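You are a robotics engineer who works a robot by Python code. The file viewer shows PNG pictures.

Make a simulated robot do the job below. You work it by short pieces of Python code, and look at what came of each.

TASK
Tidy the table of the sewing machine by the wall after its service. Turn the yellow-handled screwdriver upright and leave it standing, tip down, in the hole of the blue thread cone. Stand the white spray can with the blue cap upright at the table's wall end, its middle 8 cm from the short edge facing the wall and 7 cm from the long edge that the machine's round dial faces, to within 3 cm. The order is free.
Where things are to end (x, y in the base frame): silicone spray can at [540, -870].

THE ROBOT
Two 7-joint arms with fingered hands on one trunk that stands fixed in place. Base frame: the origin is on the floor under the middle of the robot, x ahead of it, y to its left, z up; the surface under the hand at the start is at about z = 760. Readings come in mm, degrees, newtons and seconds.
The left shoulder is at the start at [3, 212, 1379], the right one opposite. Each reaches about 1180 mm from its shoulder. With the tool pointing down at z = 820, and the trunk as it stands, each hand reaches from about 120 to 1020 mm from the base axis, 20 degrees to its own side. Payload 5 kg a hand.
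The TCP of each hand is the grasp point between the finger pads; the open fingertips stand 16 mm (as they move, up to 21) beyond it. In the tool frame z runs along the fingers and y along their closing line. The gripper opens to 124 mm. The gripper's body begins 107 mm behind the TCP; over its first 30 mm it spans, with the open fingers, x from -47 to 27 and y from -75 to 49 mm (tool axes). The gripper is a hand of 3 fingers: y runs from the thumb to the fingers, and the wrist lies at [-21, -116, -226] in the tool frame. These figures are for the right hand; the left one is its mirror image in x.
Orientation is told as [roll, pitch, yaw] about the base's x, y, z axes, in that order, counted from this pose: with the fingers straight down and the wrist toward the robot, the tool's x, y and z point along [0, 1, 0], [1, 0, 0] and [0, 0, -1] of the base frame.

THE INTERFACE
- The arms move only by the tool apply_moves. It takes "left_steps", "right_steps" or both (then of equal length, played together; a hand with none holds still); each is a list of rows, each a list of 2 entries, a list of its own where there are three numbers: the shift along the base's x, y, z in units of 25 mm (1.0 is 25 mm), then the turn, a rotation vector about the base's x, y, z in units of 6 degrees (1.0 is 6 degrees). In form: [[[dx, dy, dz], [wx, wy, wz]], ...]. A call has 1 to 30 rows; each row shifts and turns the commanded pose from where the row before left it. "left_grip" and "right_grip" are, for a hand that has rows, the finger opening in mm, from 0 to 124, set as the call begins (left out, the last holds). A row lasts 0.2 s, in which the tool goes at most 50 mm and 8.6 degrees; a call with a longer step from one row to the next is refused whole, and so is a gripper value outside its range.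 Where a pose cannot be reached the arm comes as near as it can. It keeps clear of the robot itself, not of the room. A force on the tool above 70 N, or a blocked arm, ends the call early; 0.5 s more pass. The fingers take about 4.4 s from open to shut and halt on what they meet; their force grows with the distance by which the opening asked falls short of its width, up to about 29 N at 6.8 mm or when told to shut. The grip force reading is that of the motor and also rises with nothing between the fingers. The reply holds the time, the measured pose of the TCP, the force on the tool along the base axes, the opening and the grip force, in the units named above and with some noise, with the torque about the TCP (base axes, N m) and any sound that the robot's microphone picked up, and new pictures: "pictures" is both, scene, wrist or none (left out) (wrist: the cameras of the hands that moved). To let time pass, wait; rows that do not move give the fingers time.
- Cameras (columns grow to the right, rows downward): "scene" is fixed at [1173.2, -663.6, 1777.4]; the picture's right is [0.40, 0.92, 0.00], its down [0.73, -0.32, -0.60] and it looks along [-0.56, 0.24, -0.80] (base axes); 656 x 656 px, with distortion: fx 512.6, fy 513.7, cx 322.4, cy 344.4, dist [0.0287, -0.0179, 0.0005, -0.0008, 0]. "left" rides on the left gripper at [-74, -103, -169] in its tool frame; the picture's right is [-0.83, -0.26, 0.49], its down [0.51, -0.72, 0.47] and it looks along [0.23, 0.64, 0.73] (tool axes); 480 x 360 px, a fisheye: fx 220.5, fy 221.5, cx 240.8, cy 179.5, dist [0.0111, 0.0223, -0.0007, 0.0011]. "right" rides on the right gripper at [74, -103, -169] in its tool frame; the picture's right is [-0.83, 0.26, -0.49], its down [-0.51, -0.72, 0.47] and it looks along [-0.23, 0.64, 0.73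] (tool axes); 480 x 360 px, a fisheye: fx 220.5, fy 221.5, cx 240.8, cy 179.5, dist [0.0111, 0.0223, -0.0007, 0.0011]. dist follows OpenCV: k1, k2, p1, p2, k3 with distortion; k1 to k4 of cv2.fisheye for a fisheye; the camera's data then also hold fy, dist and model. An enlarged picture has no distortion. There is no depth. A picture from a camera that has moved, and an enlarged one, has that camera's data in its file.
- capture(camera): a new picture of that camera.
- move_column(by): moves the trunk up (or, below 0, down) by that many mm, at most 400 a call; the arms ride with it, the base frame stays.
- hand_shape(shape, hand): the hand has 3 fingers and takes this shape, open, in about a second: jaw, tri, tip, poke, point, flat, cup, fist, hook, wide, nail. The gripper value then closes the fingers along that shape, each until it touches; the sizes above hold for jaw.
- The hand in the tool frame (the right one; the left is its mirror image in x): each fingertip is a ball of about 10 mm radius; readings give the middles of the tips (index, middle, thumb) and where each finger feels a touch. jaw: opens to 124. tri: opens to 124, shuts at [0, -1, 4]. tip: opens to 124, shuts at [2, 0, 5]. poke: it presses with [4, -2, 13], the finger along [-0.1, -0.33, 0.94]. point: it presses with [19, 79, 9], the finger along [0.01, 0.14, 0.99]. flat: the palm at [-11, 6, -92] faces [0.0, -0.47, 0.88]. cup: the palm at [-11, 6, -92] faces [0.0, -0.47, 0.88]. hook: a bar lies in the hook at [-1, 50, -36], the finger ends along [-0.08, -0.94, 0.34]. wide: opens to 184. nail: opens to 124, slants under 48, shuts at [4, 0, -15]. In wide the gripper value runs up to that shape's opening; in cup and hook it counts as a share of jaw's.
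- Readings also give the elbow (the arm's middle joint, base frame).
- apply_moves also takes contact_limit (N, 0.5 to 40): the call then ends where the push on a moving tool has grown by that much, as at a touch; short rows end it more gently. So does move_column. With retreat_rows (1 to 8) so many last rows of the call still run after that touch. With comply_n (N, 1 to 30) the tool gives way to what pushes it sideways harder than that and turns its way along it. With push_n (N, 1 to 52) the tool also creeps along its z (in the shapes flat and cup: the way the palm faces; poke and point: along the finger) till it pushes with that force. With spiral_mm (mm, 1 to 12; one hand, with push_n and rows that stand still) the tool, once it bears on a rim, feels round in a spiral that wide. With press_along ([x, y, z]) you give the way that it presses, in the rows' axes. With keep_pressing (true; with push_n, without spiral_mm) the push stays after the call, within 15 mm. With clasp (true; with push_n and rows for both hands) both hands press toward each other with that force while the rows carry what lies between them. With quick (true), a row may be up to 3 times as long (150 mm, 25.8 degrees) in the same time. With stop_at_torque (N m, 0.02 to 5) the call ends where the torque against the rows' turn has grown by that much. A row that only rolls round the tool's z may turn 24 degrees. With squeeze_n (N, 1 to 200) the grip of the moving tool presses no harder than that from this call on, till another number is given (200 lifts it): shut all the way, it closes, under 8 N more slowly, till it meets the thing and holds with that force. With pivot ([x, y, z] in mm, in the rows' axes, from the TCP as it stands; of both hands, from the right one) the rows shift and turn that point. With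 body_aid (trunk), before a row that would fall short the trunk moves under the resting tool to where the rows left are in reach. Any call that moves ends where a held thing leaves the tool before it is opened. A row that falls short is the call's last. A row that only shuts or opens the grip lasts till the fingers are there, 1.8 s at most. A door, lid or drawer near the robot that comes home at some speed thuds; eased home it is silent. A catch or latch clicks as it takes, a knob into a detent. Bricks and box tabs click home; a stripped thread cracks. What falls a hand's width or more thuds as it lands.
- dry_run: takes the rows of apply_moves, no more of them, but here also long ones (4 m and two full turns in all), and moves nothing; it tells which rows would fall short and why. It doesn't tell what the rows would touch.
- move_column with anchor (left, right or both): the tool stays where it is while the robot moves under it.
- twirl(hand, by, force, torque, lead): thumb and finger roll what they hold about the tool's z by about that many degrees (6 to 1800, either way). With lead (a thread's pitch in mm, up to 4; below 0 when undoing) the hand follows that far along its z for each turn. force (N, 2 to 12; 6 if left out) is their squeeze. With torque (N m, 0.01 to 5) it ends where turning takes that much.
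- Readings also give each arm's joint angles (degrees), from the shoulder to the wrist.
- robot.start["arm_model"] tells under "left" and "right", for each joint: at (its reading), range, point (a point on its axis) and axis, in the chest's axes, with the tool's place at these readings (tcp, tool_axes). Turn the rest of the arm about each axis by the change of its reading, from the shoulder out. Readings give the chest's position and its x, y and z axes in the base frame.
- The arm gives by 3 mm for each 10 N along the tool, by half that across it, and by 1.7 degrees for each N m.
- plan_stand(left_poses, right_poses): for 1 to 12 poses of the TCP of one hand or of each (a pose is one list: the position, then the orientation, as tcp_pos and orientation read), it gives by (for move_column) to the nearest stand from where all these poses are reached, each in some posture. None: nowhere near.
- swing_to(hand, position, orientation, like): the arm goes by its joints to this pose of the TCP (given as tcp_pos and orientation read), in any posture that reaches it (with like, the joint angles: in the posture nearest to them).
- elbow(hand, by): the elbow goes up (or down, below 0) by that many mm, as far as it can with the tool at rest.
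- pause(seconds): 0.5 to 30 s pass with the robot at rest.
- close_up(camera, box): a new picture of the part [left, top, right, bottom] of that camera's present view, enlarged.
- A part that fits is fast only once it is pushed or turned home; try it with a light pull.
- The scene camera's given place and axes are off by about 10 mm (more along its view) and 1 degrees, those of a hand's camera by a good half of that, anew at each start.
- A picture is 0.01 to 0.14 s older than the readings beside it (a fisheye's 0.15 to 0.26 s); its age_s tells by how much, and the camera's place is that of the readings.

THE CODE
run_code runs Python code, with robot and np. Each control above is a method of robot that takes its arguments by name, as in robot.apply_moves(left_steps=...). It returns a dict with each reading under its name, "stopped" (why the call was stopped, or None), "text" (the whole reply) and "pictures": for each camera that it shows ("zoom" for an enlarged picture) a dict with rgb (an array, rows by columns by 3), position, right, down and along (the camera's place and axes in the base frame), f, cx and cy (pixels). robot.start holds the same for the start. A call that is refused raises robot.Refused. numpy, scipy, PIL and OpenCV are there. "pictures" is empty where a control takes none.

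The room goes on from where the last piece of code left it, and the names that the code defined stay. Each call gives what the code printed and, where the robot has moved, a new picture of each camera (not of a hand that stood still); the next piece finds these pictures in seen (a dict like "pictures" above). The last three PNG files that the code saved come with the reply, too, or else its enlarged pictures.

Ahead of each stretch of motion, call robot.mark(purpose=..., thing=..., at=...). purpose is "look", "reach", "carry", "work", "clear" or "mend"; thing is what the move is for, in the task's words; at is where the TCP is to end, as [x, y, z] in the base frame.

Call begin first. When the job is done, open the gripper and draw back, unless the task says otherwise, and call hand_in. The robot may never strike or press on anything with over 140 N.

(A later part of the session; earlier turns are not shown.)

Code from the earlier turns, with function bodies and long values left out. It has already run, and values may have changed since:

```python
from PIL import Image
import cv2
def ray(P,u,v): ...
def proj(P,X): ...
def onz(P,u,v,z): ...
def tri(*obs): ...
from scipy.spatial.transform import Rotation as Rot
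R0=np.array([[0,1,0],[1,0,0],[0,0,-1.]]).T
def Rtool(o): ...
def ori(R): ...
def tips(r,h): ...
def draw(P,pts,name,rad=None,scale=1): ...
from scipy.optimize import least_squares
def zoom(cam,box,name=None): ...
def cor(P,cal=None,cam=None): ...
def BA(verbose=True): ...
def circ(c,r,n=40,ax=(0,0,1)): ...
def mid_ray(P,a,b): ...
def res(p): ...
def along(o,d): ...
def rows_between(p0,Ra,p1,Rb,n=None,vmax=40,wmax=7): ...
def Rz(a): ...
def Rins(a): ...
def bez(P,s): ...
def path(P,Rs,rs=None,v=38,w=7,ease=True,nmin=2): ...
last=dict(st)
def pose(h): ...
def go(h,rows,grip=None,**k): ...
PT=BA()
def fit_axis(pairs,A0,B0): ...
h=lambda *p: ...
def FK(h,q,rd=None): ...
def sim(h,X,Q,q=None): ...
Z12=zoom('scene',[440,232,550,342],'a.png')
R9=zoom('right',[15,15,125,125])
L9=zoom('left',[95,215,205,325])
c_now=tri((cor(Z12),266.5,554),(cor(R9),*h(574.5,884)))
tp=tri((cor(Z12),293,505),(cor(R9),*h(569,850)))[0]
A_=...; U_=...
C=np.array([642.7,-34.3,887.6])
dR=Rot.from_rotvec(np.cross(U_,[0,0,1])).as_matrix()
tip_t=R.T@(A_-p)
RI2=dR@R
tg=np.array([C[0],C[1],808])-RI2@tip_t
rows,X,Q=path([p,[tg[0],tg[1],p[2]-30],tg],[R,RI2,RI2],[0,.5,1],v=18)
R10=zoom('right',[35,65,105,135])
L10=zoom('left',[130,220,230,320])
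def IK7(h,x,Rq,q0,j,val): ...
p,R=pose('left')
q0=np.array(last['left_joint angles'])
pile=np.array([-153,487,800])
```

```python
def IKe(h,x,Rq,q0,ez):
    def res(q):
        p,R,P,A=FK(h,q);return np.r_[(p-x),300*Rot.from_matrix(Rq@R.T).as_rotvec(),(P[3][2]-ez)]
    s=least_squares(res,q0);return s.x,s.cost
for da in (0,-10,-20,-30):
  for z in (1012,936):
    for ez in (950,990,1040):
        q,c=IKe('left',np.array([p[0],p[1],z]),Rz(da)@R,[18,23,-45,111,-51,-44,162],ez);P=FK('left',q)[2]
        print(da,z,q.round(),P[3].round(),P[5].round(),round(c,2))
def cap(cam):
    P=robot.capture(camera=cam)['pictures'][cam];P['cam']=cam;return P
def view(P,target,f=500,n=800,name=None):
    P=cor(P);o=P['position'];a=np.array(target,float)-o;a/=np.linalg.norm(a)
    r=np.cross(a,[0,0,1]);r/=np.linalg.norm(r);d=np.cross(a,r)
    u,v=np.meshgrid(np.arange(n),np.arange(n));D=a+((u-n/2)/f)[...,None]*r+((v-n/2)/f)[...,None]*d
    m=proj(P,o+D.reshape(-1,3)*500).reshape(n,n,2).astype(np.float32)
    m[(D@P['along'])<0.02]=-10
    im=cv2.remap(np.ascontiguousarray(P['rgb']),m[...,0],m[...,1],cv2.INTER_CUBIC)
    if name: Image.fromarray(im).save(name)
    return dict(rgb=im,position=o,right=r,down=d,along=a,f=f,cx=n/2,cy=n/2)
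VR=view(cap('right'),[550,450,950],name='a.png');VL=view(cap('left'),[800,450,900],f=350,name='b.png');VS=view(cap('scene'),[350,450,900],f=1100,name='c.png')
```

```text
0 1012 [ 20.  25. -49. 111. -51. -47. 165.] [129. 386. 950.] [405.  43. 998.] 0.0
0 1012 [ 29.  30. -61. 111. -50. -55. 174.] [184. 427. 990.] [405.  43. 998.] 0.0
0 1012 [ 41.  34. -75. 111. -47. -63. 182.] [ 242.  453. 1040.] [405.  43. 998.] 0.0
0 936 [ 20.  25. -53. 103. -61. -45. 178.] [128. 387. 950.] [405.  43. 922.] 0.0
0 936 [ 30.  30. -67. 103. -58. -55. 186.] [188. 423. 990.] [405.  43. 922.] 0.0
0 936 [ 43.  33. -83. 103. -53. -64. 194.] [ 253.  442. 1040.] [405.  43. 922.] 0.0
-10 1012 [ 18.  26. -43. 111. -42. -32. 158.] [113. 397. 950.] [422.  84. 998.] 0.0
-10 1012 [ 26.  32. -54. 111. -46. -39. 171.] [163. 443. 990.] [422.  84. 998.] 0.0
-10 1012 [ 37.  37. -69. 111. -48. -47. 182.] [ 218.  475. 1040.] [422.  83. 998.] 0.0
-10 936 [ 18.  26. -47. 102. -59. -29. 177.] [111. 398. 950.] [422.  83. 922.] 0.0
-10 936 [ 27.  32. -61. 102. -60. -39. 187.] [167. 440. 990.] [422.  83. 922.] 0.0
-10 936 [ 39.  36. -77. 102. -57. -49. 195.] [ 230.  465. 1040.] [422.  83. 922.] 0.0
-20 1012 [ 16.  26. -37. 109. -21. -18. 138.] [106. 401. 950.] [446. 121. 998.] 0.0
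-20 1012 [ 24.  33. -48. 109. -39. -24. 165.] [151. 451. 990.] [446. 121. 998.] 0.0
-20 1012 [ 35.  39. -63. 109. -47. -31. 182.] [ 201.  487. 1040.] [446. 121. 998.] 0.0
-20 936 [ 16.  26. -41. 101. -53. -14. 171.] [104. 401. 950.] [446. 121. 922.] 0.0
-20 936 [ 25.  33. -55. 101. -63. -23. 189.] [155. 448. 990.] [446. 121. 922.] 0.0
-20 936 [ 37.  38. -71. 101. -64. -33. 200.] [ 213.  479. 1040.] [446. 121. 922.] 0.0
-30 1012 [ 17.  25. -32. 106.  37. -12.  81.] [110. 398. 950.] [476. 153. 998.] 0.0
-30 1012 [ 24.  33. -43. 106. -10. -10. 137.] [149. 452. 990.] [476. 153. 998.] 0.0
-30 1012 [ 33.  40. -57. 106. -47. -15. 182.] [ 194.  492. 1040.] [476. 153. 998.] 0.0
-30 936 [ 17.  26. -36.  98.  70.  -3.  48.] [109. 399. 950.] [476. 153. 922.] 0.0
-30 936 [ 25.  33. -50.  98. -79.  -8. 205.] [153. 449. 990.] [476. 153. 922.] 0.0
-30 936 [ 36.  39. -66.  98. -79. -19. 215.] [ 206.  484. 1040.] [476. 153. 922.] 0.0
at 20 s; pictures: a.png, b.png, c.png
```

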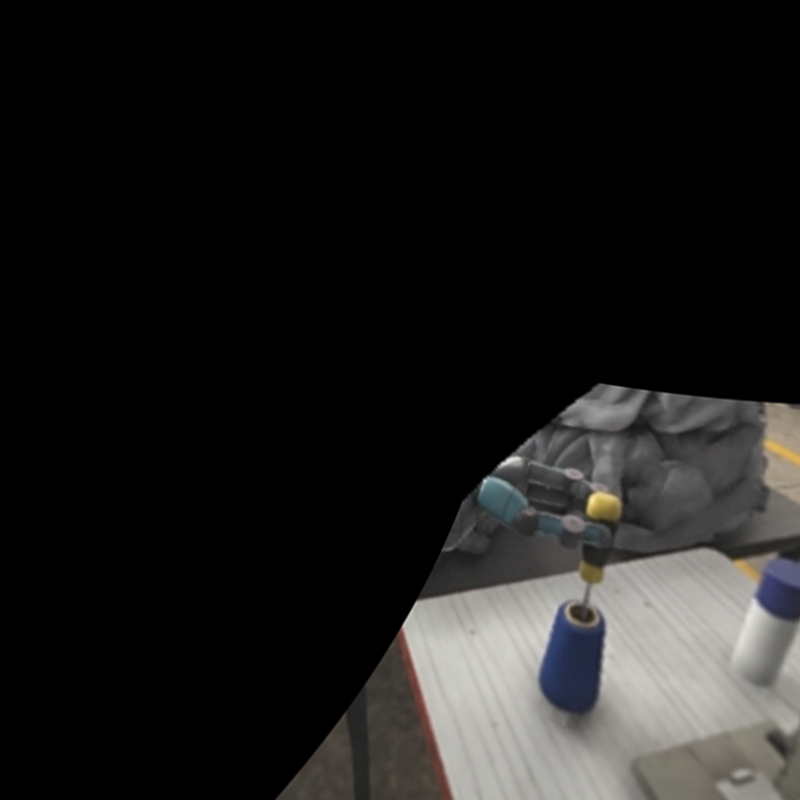

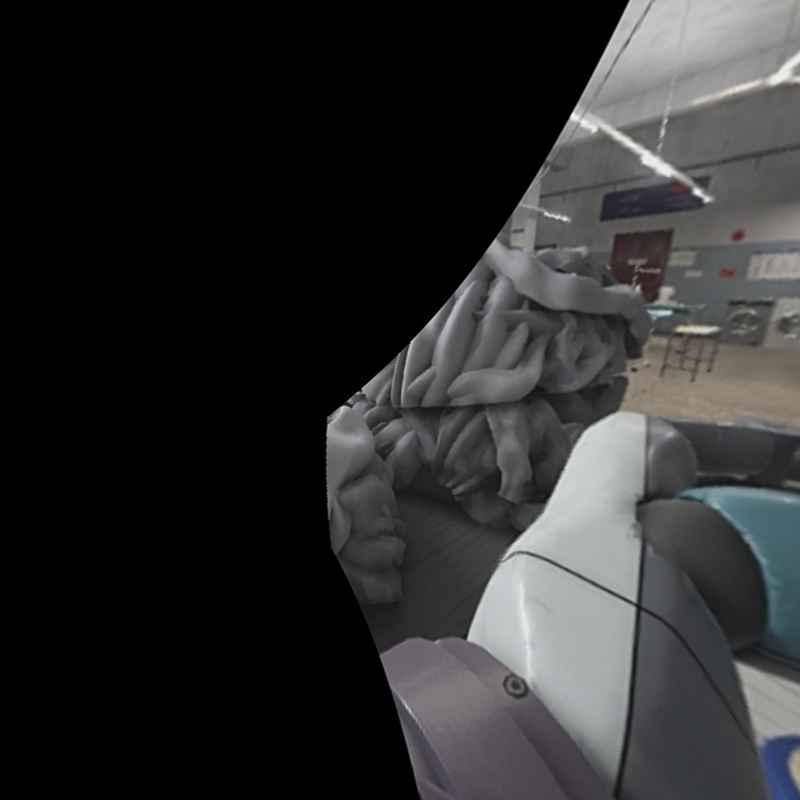

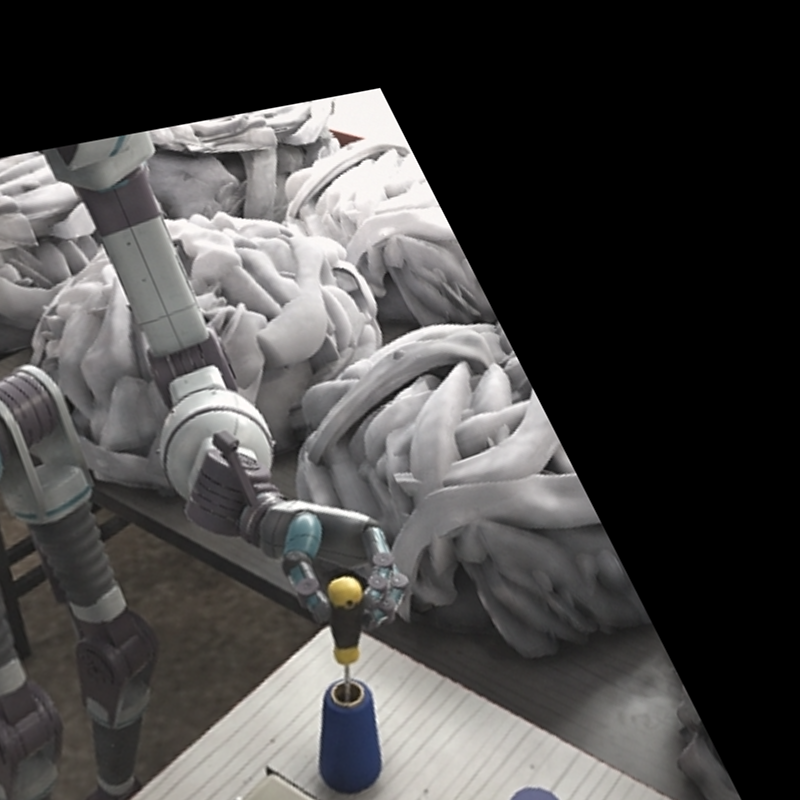

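```python
_,X,Q=path([[642.9,-36.1,1095.7],p],[Rtool([-90,-.3,45]),R],v=10)
o=sim('left',X,Q,[20.7,22.8,-44.6,118.9,-43.2,-49.1,152.2]);print(o[-1][0].round(),o[-1][1][3].round())
for da in (15,25,35):
    _,X,Q=path([p,p+[0,0,15],p-[0,0,25]],[R,Rz(da)@R],v=10,w=4)
    o=sim('left',X,Q)
    print(da,[tuple(x[1][3].round().astype(int).tolist()) for x in o],o[-1][0].round())
    _,X,Q=path([p-[0,0,25],p-[0,0,76]],[Rz(da)@R]*2,v=15)
    o=sim('left',X,Q,o[-1][0]);print('   ',[tuple(x[1][3].round().astype(int).tolist()) for x in o],o[-1][0].round())
    rows,X,Q=path([p,p+[0,0,15],p-[0,0,25]],[R,Rz(da)@R],v=10,w=4)
    print(robot.dry_run(left_steps=rows+[[[0,0,-1],[0,0,0]]]*2)['text'])
```

```text
[ 17.  22. -44. 111. -51. -43. 161.] [106. 364. 936.]
15 [(63, 311, 913), (60, 304, 911), (55, 287, 908), (47, 265, 904), (38, 244, 901), (33, 230, 900), (30, 222, 900), (29, 219, 900)] [  6.   3. -33. 106. -69. -43. 158.]
    [(29, 219, 900), (28, 219, 900), (27, 220, 900), (26, 220, 900), (25, 221, 900), (24, 221, 900), (24, 222, 900)] [  6.   4. -33. 100. -76. -42. 168.]
every row is in reach
left fingertips at the last pose, as now bent (base frame): [[661.0, -18.0, 945.0], [661.0, -17.0, 921.0], [636.0, -57.0, 938.0]]
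25 [(63, 311, 913), (60, 303, 911), (55, 287, 908), (48, 265, 904), (41, 243, 902), (36, 223, 900), (31, 203, 900), (29, 186, 900), (28, 176, 901), (28, 172, 901)] [  6.  -2. -33. 103. -79. -52. 162.]
    [(28, 172, 901), (28, 172, 901), (28, 174, 901), (27, 176, 901), (27, 178, 901), (28, 180, 901), (28, 180, 901)] [  6.  -1. -34.  97. -83. -51. 170.]
every row is in reach
left fingertips at the last pose, as now bent (base frame): [[658.0, -16.0, 945.0], [658.0, -15.0, 921.0], [640.0, -58.0, 938.0]]
35 [(63, 311, 913), (60, 303, 911), (54, 285, 907), (47, 262, 904), (40, 239, 901), (36, 217, 900), (32, 196, 900), (31, 178, 901), (31, 160, 902), (33, 144, 905), (35, 133, 906), (36, 128, 907)] [  7.  -8. -34.  99. -87. -61. 165.]
    [(36, 128, 907), (36, 129, 907), (36, 131, 907), (36, 133, 906), (36, 135, 906), (37, 137, 906), (37, 138, 906)] [  7.  -6. -34.  93. -89. -61. 172.]
every row is in reach
left fingertips at the last pose, as now bent (base frame): [[655.0, -14.0, 945.0], [655.0, -13.0, 921.0], [645.0, -59.0, 938.0]]
at 20 s; pictures: scene
```

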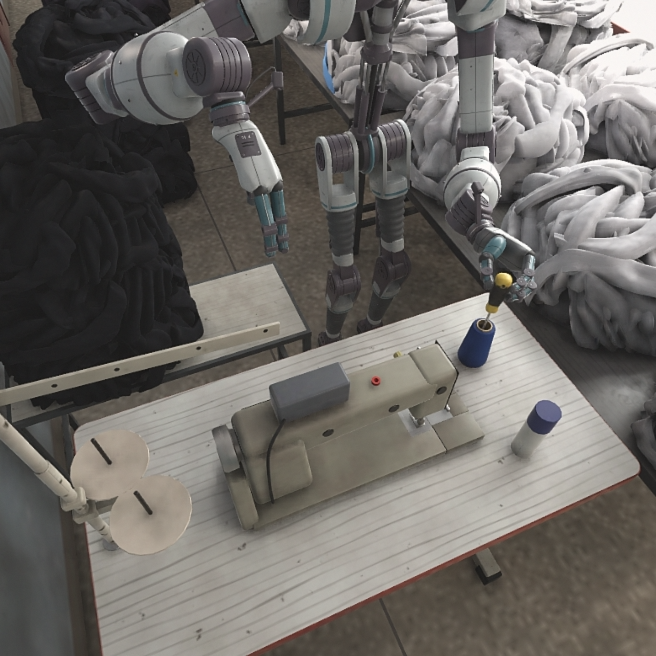

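```python
p,R=pose('left');RI3=Rz(10)@RI2
tg=np.array([C[0],C[1],808])-RI3@tip_t
rows,X,Q=path([p,[tg[0],tg[1],p[2]+8],[tg[0],tg[1],p[2]+2],tg],[R,RI3,RI3],[0,.6,1],v=10,w=2.5)
print(X.round(1))
robot.mark(purpose='mend',thing='yellow-handled screwdriver',at=[float(x) for x in tg])
r=go('left',rows)
Z13=zoom('scene',[440,275,535,370],'a.png')
R10=zoom('right',[35,70,100,135]);draw(cor(R10),[],'b.png',scale=2)
L10=zoom('left',[130,220,230,320]);draw(cor(L10),[],'c.png',scale=2)
```

```text
[[ 646.7  -35.  1011.9]
 [ 646.4  -34.7 1012.9]
 [ 645.9  -34.1 1014.5]
 [ 645.3  -33.5 1015.1]
 [ 645.   -33.  1013.8]
 [ 644.7  -32.8 1010.5]
 [ 644.6  -32.6 1002.8]
 [ 644.5  -32.6  993.7]
 [ 644.5  -32.6  986.8]
 [ 644.5  -32.6  983.6]]
t: 23.1
left_tcp_pos: [644.6, -31.4, 984.1]
left_orientation: [-89.4, 1.3, 54.7]
left_force: [0.3, 0.9, -0.8]
left_moment: [0.0, -0.04, 0.02]
left_width: 27.2
left_grip_force: 22.6
left_shape: jaw
left_fingertips: [[-8.2, 20.9, 4.5], [14.9, 22.9, 5.3], [0.6, -26.1, 3.1]]
left_touch: [[-5.1, 14.7, 3.5], [15.8, 14.5, 3.8], [1.0, -18.2, 2.2]]
left_joint angles: [6.1, 6.6, -32.8, 107.3, -64.8, -38.7, 157.2]
left_elbow: [28.6, 246.9, 899.7]
left joints allow a turn about the tool's z of: [270.0, -140.0]
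trunk travel left (down, up): [-564.0, 0.0]
chest position: [-17.6, -0.5, 1381.6]
chest axes: [[0.9935, 0.0, -0.1141], [0.0, 1.0, 0.0], [0.1141, 0.0, 0.9935]]
stops so far: 1
at 23 s; pictures: scene, left, a.png, b.png, c.png
```

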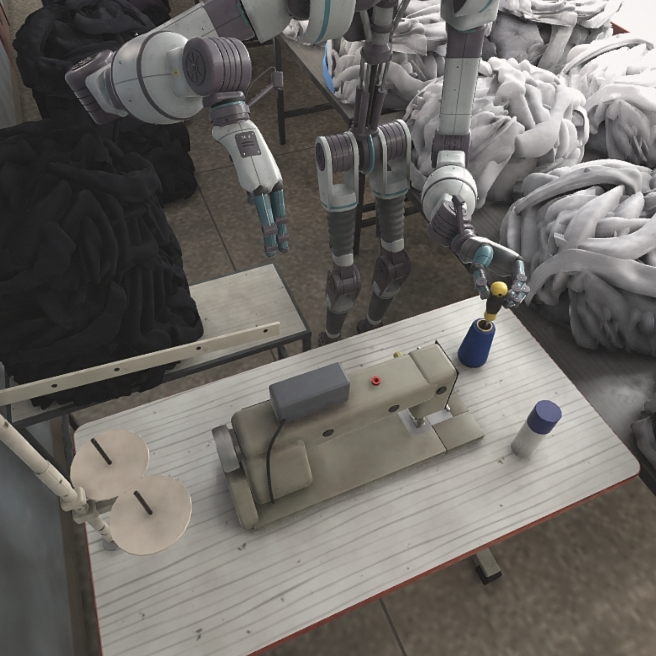

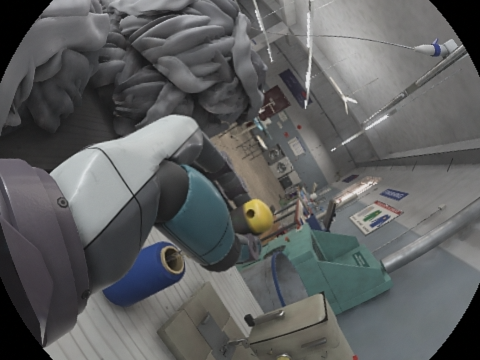

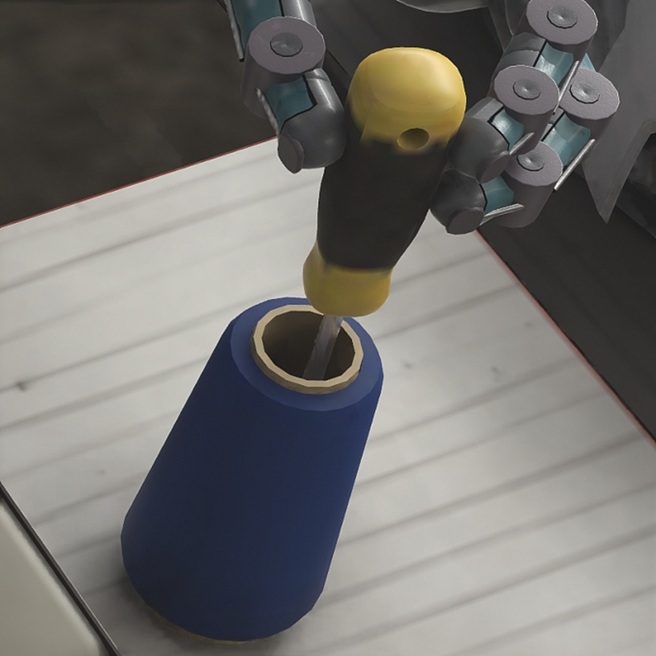

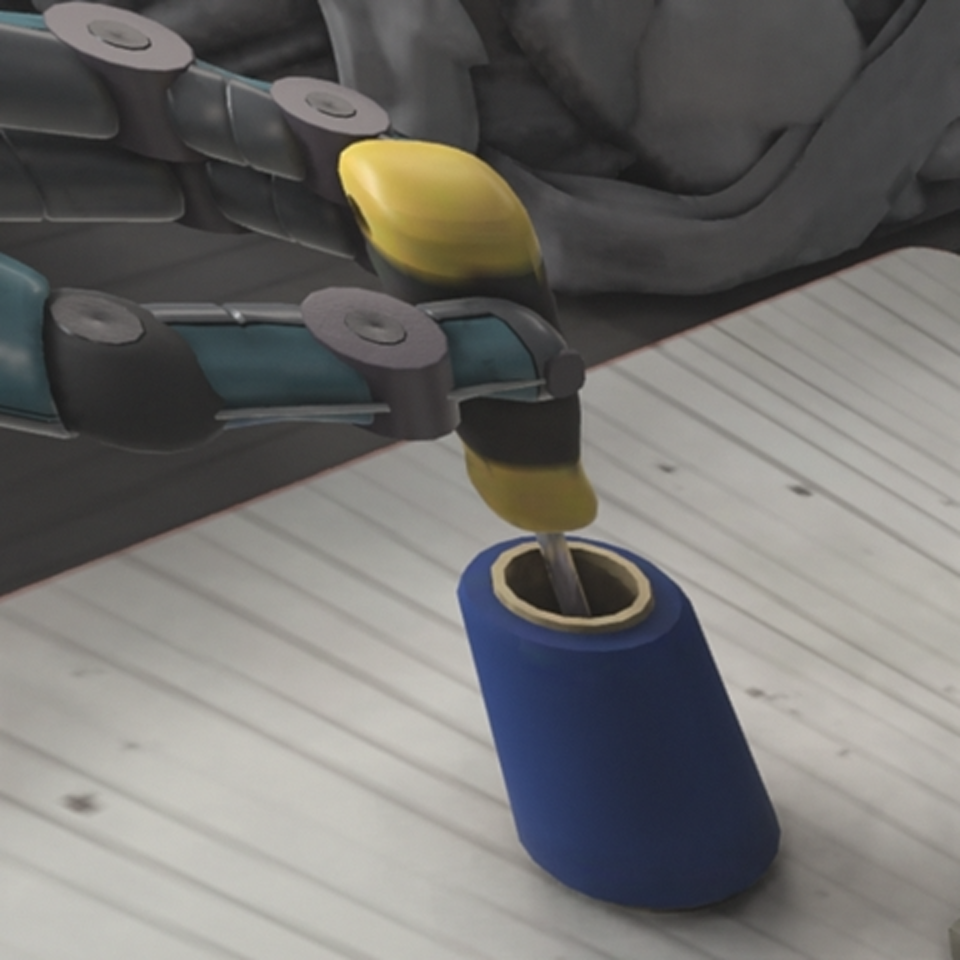

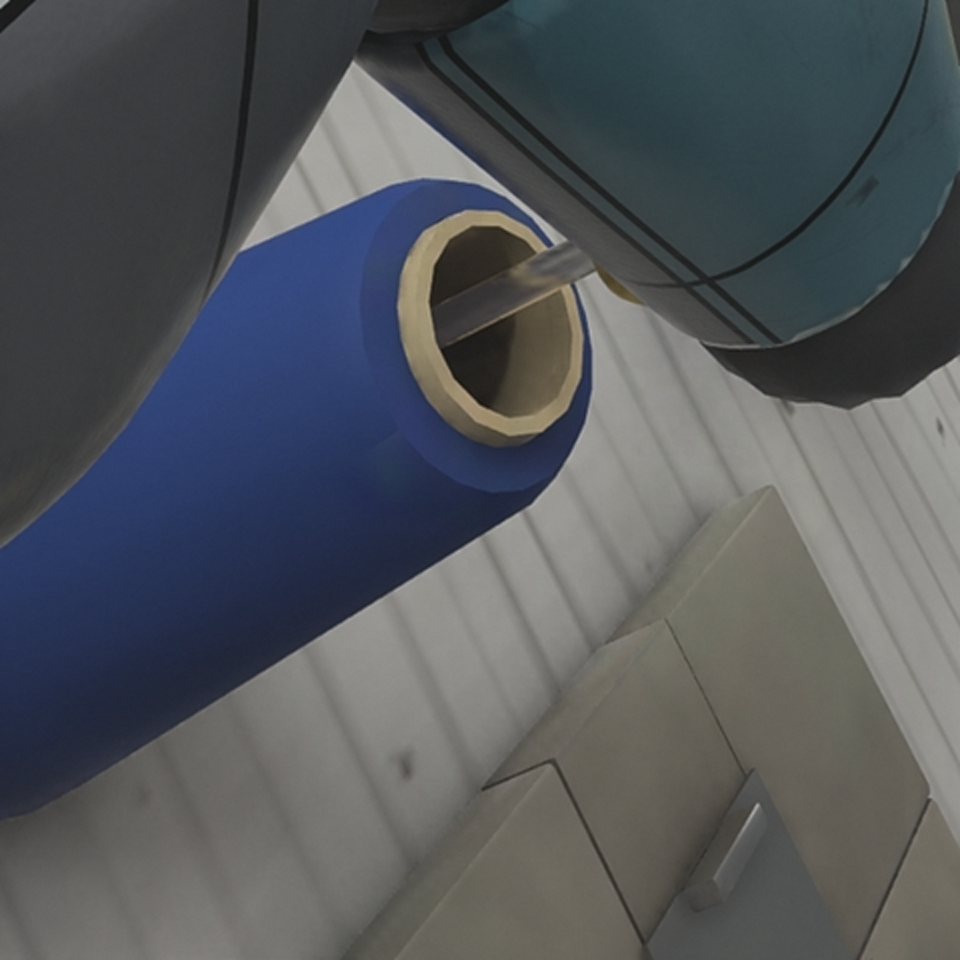

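```python
print(tri((cor(Z13),308,346),(cor(R10),*h(571,581))))
A_,U_=fit_axis([(Z13,(305,372),(324,378)),(Z13,(323,316),(341,322)),(Z13,(304,275),(386,302)),(Z13,(322,185),(424,217)),(Z13,(352,80),(464,113)),
 (R10,h(562,612),h(590,612)),(R10,h(536,536),h(564,536)),(R10,h(470,482),h(597,508)),(R10,h(341,176),h(532,222))],[C[0],C[1],888],[C[0],C[1],1000])
print(A_,np.degrees(U_[:2]))
print(onz(cor(L10),*h(499,321),888),onz(cor(L10),*h(490,302),888))
```

```text
(array([643. , -34.1, 887.3]), [0.1, 0.1])
-15.4 [645.5 -28.8 872.6] r 3.1 err 0.0
12.7 [644.7 -29.9 900.7] r 2.9 err -0.4
28.0 [644.3 -30.5 916. ] r 13.2 err 0.4
69.0 [643.1 -32.  957. ] r 15.9 err -0.0
115.2 [ 641.8  -33.8 1003.1] r 16.8 err -0.0
-18.8 [645.6 -28.7 869.2] r 3.2 err 0.2
12.4 [644.7 -29.9 900.4] r 3.1 err 0.0
27.8 [644.3 -30.5 915.8] r 12.8 err -0.3
118.8 [ 641.7  -33.9 1006.7] r 15.7 err 0.1
[645.07262244 -29.42631125 888.        ] [-1.64866244 -2.16174849]
[639.89334054 -37.08460467 888.        ] [639.99661938 -33.94571699 888.        ]
at 23 s; pictures: none, as the robot has not moved
```

```python
p,R=pose('left');C=np.array([643.0,-34.1,887.5])
dR=Rot.from_rotvec(np.cross(U_,[0,0,1])).as_matrix()
col=A_+U_*25;col_t=R.T@(col-p);RI4=Rz(2)@dR@R
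t1=np.array([C[0],C[1],col[2]-9])-RI4@col_t;print(t1,ori(RI4))
rows=rows_between(p,R,t1,RI4,n=3)+[[[0,0,-4.2/25],[0,0,0]]]*10
print(robot.dry_run(left_steps=rows)['text'])
robot.mark(purpose='carry',thing='yellow-handled screwdriver',at=[float(t1[0]),float(t1[1]),936.])
r=go('left',rows,contact_limit=3)
Z13=zoom('scene',[440,275,535,370],'a.png')
R10=zoom('right',[35,70,100,135]);draw(cor(R10),[],'b.png',scale=2)
```

```text
[645.23403671 -32.36819479 975.05170902] [-89.30344636   4.01697324  56.70447968]
every row is in reach
left fingertips at the last pose, as now bent (base frame): [[660.0, -17.0, 940.0], [661.0, -16.0, 916.0], [633.0, -55.0, 934.0]]
t: 25.5
left_tcp_pos: [644.0, -31.6, 956.3]
left_orientation: [-89.3, 3.6, 56.9]
left_force: [0.1, -0.7, -1.9]
left_moment: [0.01, -0.06, -0.03]
left_width: 26.8
left_grip_force: 22.0
left_shape: jaw
left_fingertips: [[-8.2, 20.9, 4.5], [15.0, 22.1, 4.1], [0.3, -26.5, 3.0]]
left_touch: [[-6.3, 13.8, 3.7], [16.6, 14.9, 3.8], [-0.7, -18.1, 1.2]]
left_joint angles: [5.2, 4.7, -32.1, 104.4, -68.6, -39.0, 161.7]
left_elbow: [19.9, 235.6, 899.3]
left joints allow a turn about the tool's z of: [260.0, -140.0]
trunk travel left (down, up): [-564.0, -1.0]
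chest position: [-17.5, 1.0, 1381.6]
chest axes: [[0.9933, 0.0, -0.1158], [0.0, 1.0, 0.0001], [0.1158, -0.0001, 0.9933]]
stops so far: 1
stopped in row 9 (left hand): the force on the tool changed by as much as was asked; the commanded pose now lies on the row's line, as far along as the tool got
at 26 s; pictures: scene, left, a.png, b.png
```

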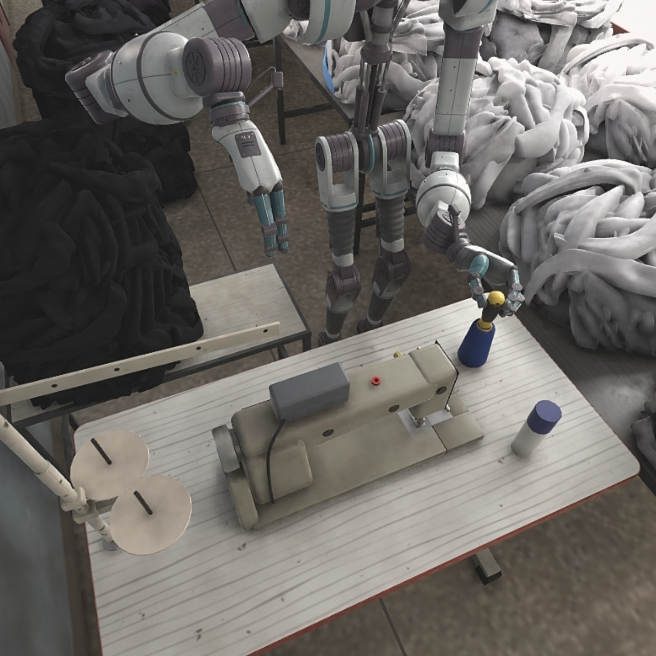

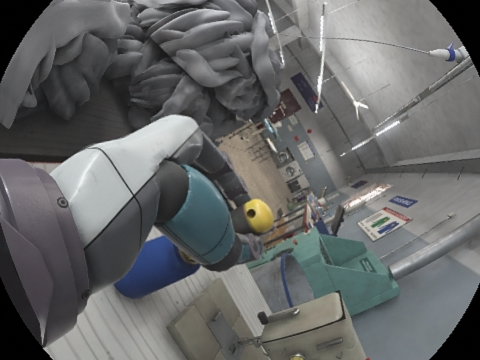

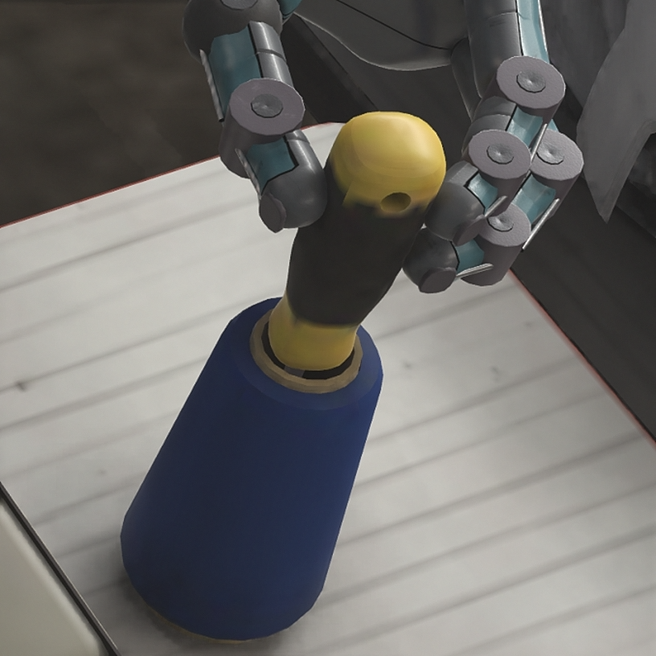

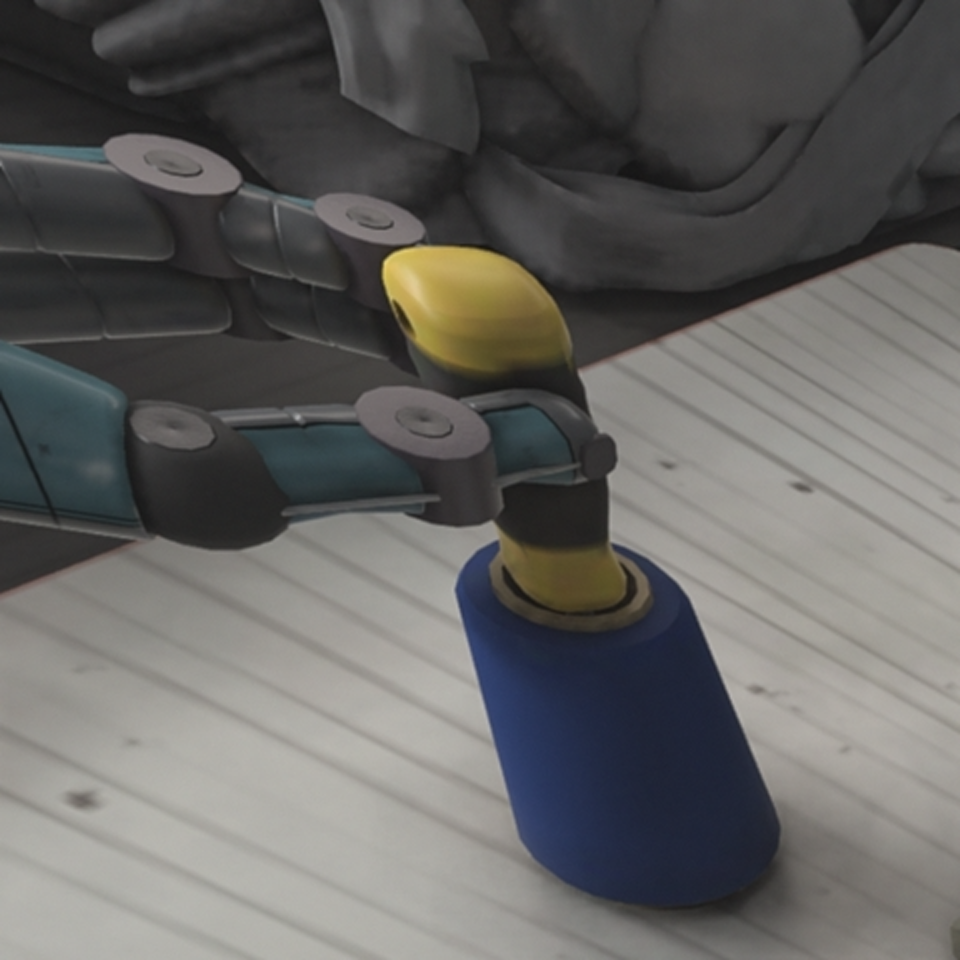

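```python
A_,U_=fit_axis([(Z13,(270,327),(352,354)),(Z13,(294,245),(396,279)),(Z13,(330,148),(444,178)),
 (R10,h(501,563),h(626,588)),(R10,h(384,280),h(562,322))],[C[0],C[1],888],[C[0],C[1],1000])
print(A_,np.degrees(U_[:2]))
L10=zoom('left',[160,230,220,290]);draw(cor(L10),[],'c.png',scale=2)
```

```text
1.1 [642.6 -33.3 889.1] r 13.5 err -0.0
40.5 [642.9 -33.2 928.5] r 16.3 err 0.1
86.9 [643.3 -33.  974.9] r 17.3 err -0.0
0.9 [642.6 -33.3 888.9] r 13.3 err -0.0
90.6 [643.3 -33.  978.5] r 15.6 err -0.0
[642.55828561 -33.34199483 888.        ] [0.49335262 0.23176719]
at 26 s; pictures: c.png
```

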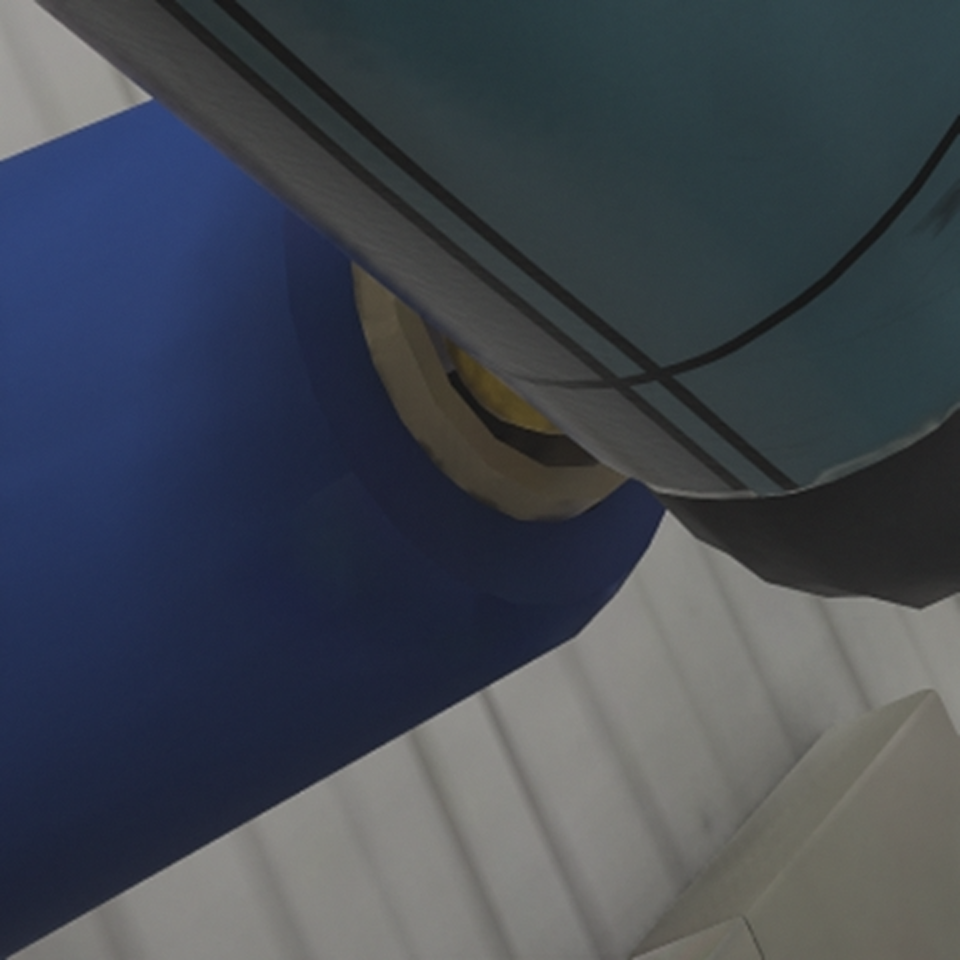

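```python
rows=[[[0.1/25,-0.25/25,-2/25],[0,0,0]]]*2+[[[0,0,-3/25],[0,0,0]]]*7
r=go('left',rows,contact_limit=4)
Z13=zoom('scene',[440,275,535,370],'a.png')
R10=zoom('right',[35,70,100,135]);draw(cor(R10),[],'b.png',scale=2)
```

```text
t: 26.8
left_tcp_pos: [645.4, -31.1, 956.9]
left_orientation: [-89.3, 3.6, 56.9]
left_force: [0.4, -0.3, -1.4]
left_moment: [0.02, 0.05, -0.01]
left_width: 26.8
left_grip_force: 21.9
left_shape: jaw
left_fingertips: [[-8.2, 20.9, 4.5], [15.0, 22.1, 4.1], [0.3, -26.5, 3.0]]
left_touch: [[-6.1, 14.1, 4.3], [14.8, 15.1, 4.0], [-1.0, -18.6, 2.5]]
left_joint angles: [5.1, 4.5, -31.9, 104.3, -68.7, -38.7, 161.7]
left_elbow: [23.7, 230.3, 898.8]
left joints allow a turn about the tool's z of: [260.0, -140.0]
trunk travel left (down, up): [-564.0, -1.0]
chest position: [-17.4, 1.0, 1381.5]
chest axes: [[0.9932, 0.0, -0.116], [0.0, 1.0, 0.0001], [0.116, -0.0001, 0.9932]]
stops so far: 1
stopped in row 4 (left hand): the force on the tool changed by as much as was asked; the commanded pose now lies on the row's line, as far along as the tool got
at 27 s; pictures: scene, a.png, b.png
```

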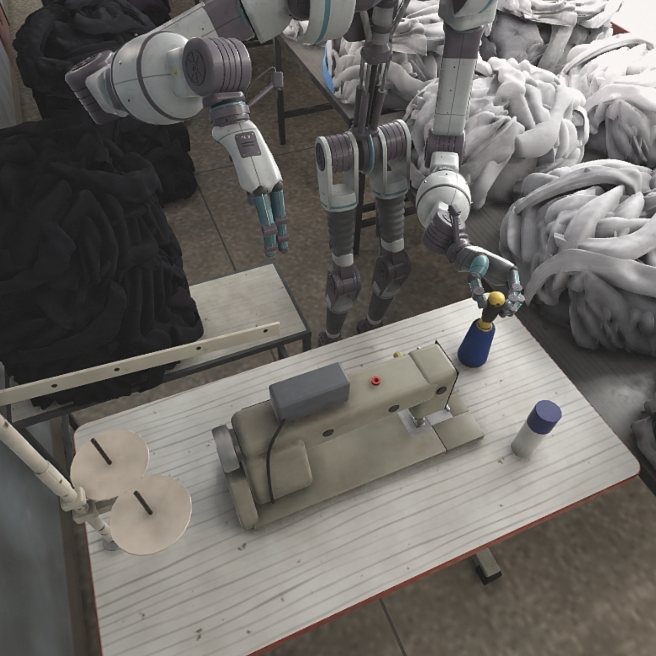

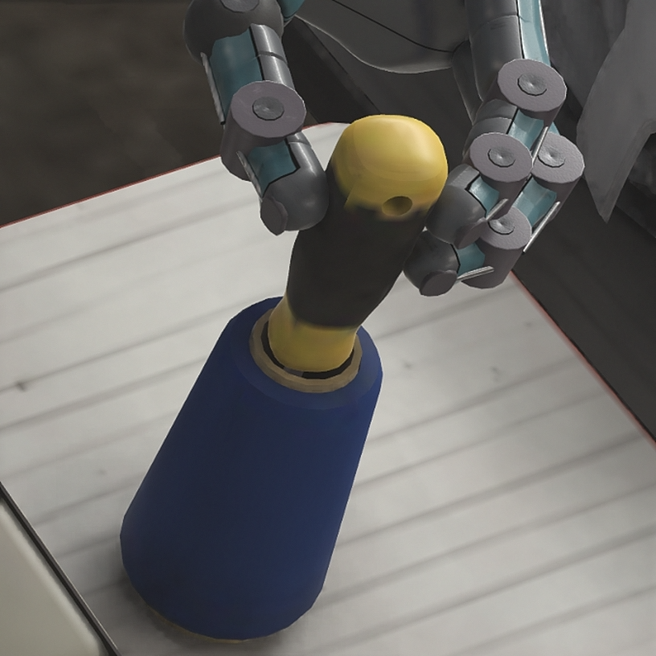

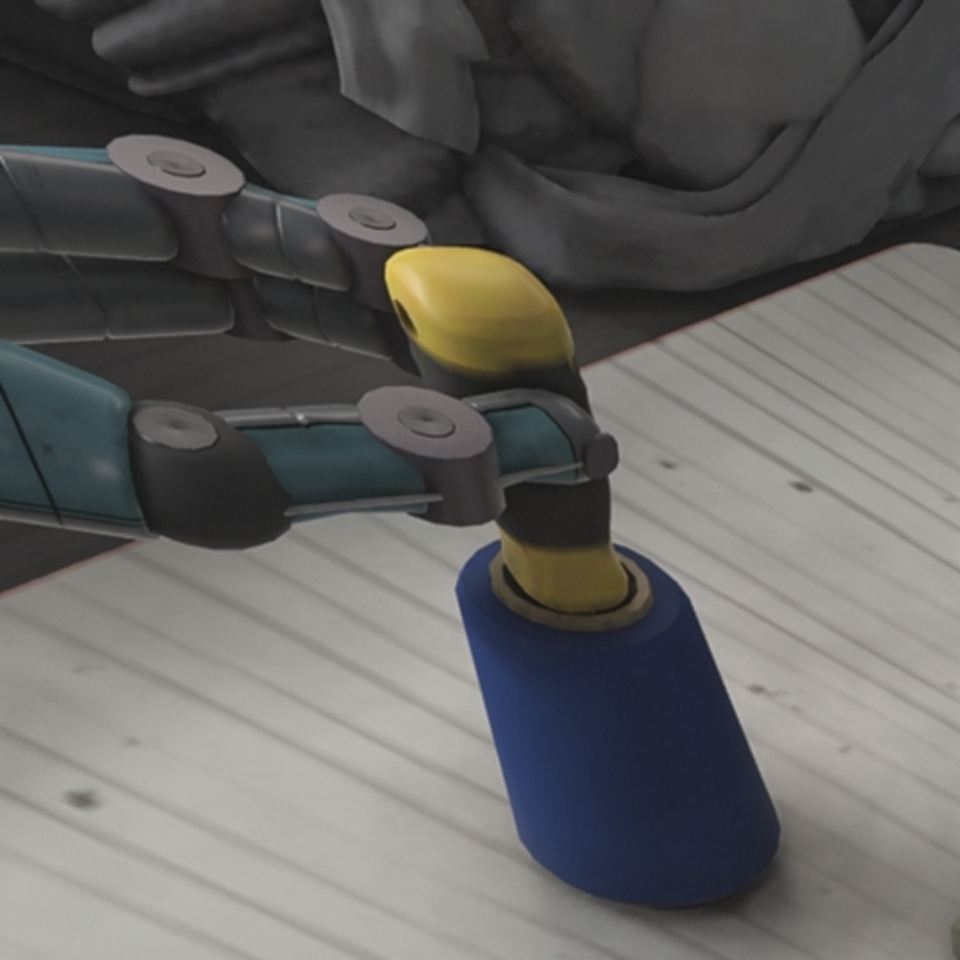

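```python
p,R=pose('left')
for end,da in (([620,120,1130],0),([650,110,1130],15),([660,120,1150],25),([680,130,1150],15)):
    rows,X,Q=path([p,p+[0,0,110],p+[0,20,160],end],[R,R,Rz(da)@R],[0,.3,1],v=32)
    o=sim('left',X,Q)
    print(end,da,[tuple(x[1][3].round().astype(int).tolist()) for x in o],o[-1][0].round(),robot.dry_run(left_steps=rows)['text'][:60])
pr,Rr=pose('right');K=PT['can']
for yaw,yaw2 in ((0,-50),(20,-50),(20,-70),(10,-30)):
    g=np.array([K[0],K[1],862]);e=np.array([540,-870,862])
    segs=[path([pr,[700,-280,1200],g+[0,0,300],g+[0,0,100]],[Rr,Rz(yaw)@R0]),path([g+[0,0,100],g],[Rz(yaw)@R0]*2),
      path([g,g+[0,0,380],[780,-200,1190],[560,-450,1160]],[Rz(yaw)@R0,Rz(-10)@R0]),path([[560,-450,1160],[490,-700,1100],e+[0,0,120],e],[Rz(-10)@R0,Rz(yaw2)@R0])]
    q=None;print('yaw',yaw,yaw2)
    for rows,X,Q in segs:
        o=sim('right',X,Q,q);q=o[-1][0];print(len(rows),q.round(),o[-1][1][3].round(),o[-1][1][5].round())
    W=[(pr,Rr),(g+[0,0,300],Rz(yaw)@R0),(g,Rz(yaw)@R0),(g+[0,0,300],Rz(yaw)@R0),(np.array([560,-450,1160]),Rz(-10)@R0),(e+[0,0,100],Rz(yaw2)@R0),(e,Rz(yaw2)@R0)]
    print(robot.dry_run(right_steps=sum([rows_between(*W[i],*W[i+1],n=4) for i in range(len(W)-1)],[]))['text'])
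```

```text
[620, 120, 1130] 0 [(21, 231, 900), (22, 231, 900), (26, 232, 900), (34, 235, 901), (42, 241, 902), (50, 251, 903), (55, 268, 905), (56, 289, 909), (52, 314, 913), (46, 340, 919), (40, 359, 924), (36, 369, 927)] [  7.  21. -23. 130. -34. -50. 139.] every row is in reach
left fingertips at the last pose, as n
[650, 110, 1130] 15 [(21, 231, 900), (22, 231, 900), (27, 232, 900), (35, 236, 901), (43, 234, 902), (49, 226, 902), (54, 223, 902), (56, 226, 903), (56, 235, 903), (56, 243, 903), (56, 248, 904)] [  9.   6. -24. 124. -53. -57. 139.] every row is in reach
left fingertips at the last pose, as n
[660, 120, 1150] 25 [(21, 231, 900), (22, 231, 900), (27, 232, 900), (34, 235, 901), (42, 233, 902), (47, 213, 902), (52, 198, 902), (58, 188, 903), (64, 184, 904), (69, 185, 905), (74, 187, 905), (76, 189, 906)] [ 12.  -1. -23. 121. -62. -63. 139.] every row is in reach
left fingertips at the last pose, as n
[680, 130, 1150] 15 [(21, 231, 900), (22, 231, 900), (27, 232, 900), (35, 236, 901), (44, 236, 902), (52, 228, 902), (61, 226, 903), (69, 228, 904), (76, 236, 906), (83, 246, 907), (88, 255, 909), (90, 259, 910)] [ 13.   7. -22. 123. -48. -58. 137.] every row is in reach
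left fingertips at the last pose, as n
yaw 0 -50
21 [-73. 167.  42.  68.  75. -32.  75.] [ 471. -296. 1434.] [ 773.  -84. 1188.]
5 [-82. 170.  40.  60.  70. -28.  79.] [ 478. -272. 1360.] [ 773.  -84. 1088.]
22 [-12. 102.  13. 123.  64. -55.  59.] [  71. -677. 1470.] [ 442. -451. 1386.]
17 [  8.  58.   6.  71.  36. -56.  38.] [  45. -620. 1133.] [ 449. -795. 1088.]
every row is in reach
right fingertips at the last pose, as now bent (base frame): [[592.0, -918.0, 857.0], [573.0, -935.0, 856.0], [493.0, -814.0, 859.0]]
yaw 20 -50
21 [-76. 163.  46.  66.  91. -23.  39.] [ 467. -325. 1417.] [ 787. -122. 1188.]
5 [-84. 166.  45.  57.  89. -18.  39.] [ 473. -300. 1344.] [ 787. -122. 1088.]
22 [-10. 105.   8. 123.  65. -52.  61.] [  74. -671. 1496.] [ 442. -451. 1386.]
17 [ 19.  77. -33.  71.  50. -42.  58.] [  60. -672. 1260.] [ 449. -795. 1088.]
every row is in reach
right fingertips at the last pose, as now bent (base frame): [[592.0, -918.0, 857.0], [573.0, -935.0, 856.0], [493.0, -814.0, 859.0]]
yaw 20 -70
21 [-76. 163.  46.  66.  91. -23.  39.] [ 467. -325. 1417.] [ 787. -122. 1188.]
5 [-84. 166.  45.  57.  89. -18.  39.] [ 473. -300. 1344.] [ 787. -122. 1088.]
22 [-10. 105.   8. 123.  65. -52.  61.] [  74. -671. 1496.] [ 442. -451. 1386.]
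17 [ 22.  73. -30.  71.  40. -58.  77.] [  76. -662. 1233.] [ 480. -769. 1088.]
every row is in reach
right fingertips at the last pose, as now bent (base frame): [[572.0, -933.0, 857.0], [549.0, -943.0, 856.0], [514.0, -802.0, 859.0]]
yaw 10 -30
21 [-74. 165.  43.  67.  81. -26.  60.] [ 469. -309. 1430.] [ 778. -104. 1188.]
5 [-83. 168.  41.  59.  76. -22.  64.] [ 476. -284. 1357.] [ 778. -104. 1088.]
22 [-11. 103.  12. 123.  65. -54.  60.] [  71. -675. 1477.] [ 442. -451. 1386.]
17 [  8.  56.  13.  67.  50. -52.   5.] [  46. -611. 1118.] [ 429. -831. 1088.]
every row is in reach
right fingertips at the last pose, as now bent (base frame): [[605.0, -897.0, 857.0], [593.0, -919.0, 856.0], [477.0, -834.0, 859.0]]
at 27 s; pictures: scene
```

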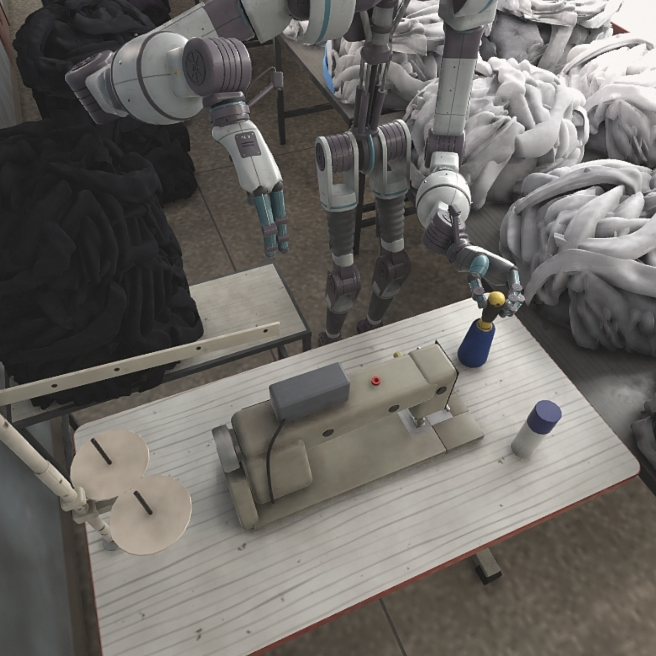

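```python
robot.mark(purpose='clear',thing='yellow-handled screwdriver',at=[660,120,1150])
r=go('left',[[[0,0,0],[0,0,0]]],grip=72)
Z13=zoom('scene',[440,275,535,370],'a.png')
R10=zoom('right',[35,70,100,135]);draw(cor(R10),[],'b.png',scale=2)
```

```text
t: 29.0
left_tcp_pos: [645.1, -30.9, 957.4]
left_orientation: [-89.3, 3.7, 56.9]
left_force: [-0.2, 0.5, -0.2]
left_mean force: [0.0, 0.02, -0.25]
left_moment: [-0.02, -0.01, 0.01]
left_width: 70.3
left_grip_force: 0.0
left_shape: jaw
left_fingertips: [[-7.4, 45.4, 5.2], [15.5, 45.5, 5.0], [0.5, -46.8, 4.2]]
left_joint angles: [5.1, 4.5, -31.9, 104.3, -68.6, -38.8, 161.7]
left_elbow: [23.7, 230.3, 898.8]
left joints allow a turn about the tool's z of: [260.0, -140.0]
trunk travel left (down, up): [-564.0, -1.0]
chest position: [-18.0, 1.1, 1381.6]
chest axes: [[0.9934, 0.0, -0.1151], [0.0, 1.0, 0.0], [0.1151, 0.0, 0.9934]]
stops so far: 1
at 29 s; pictures: scene, left, a.png, b.png
```

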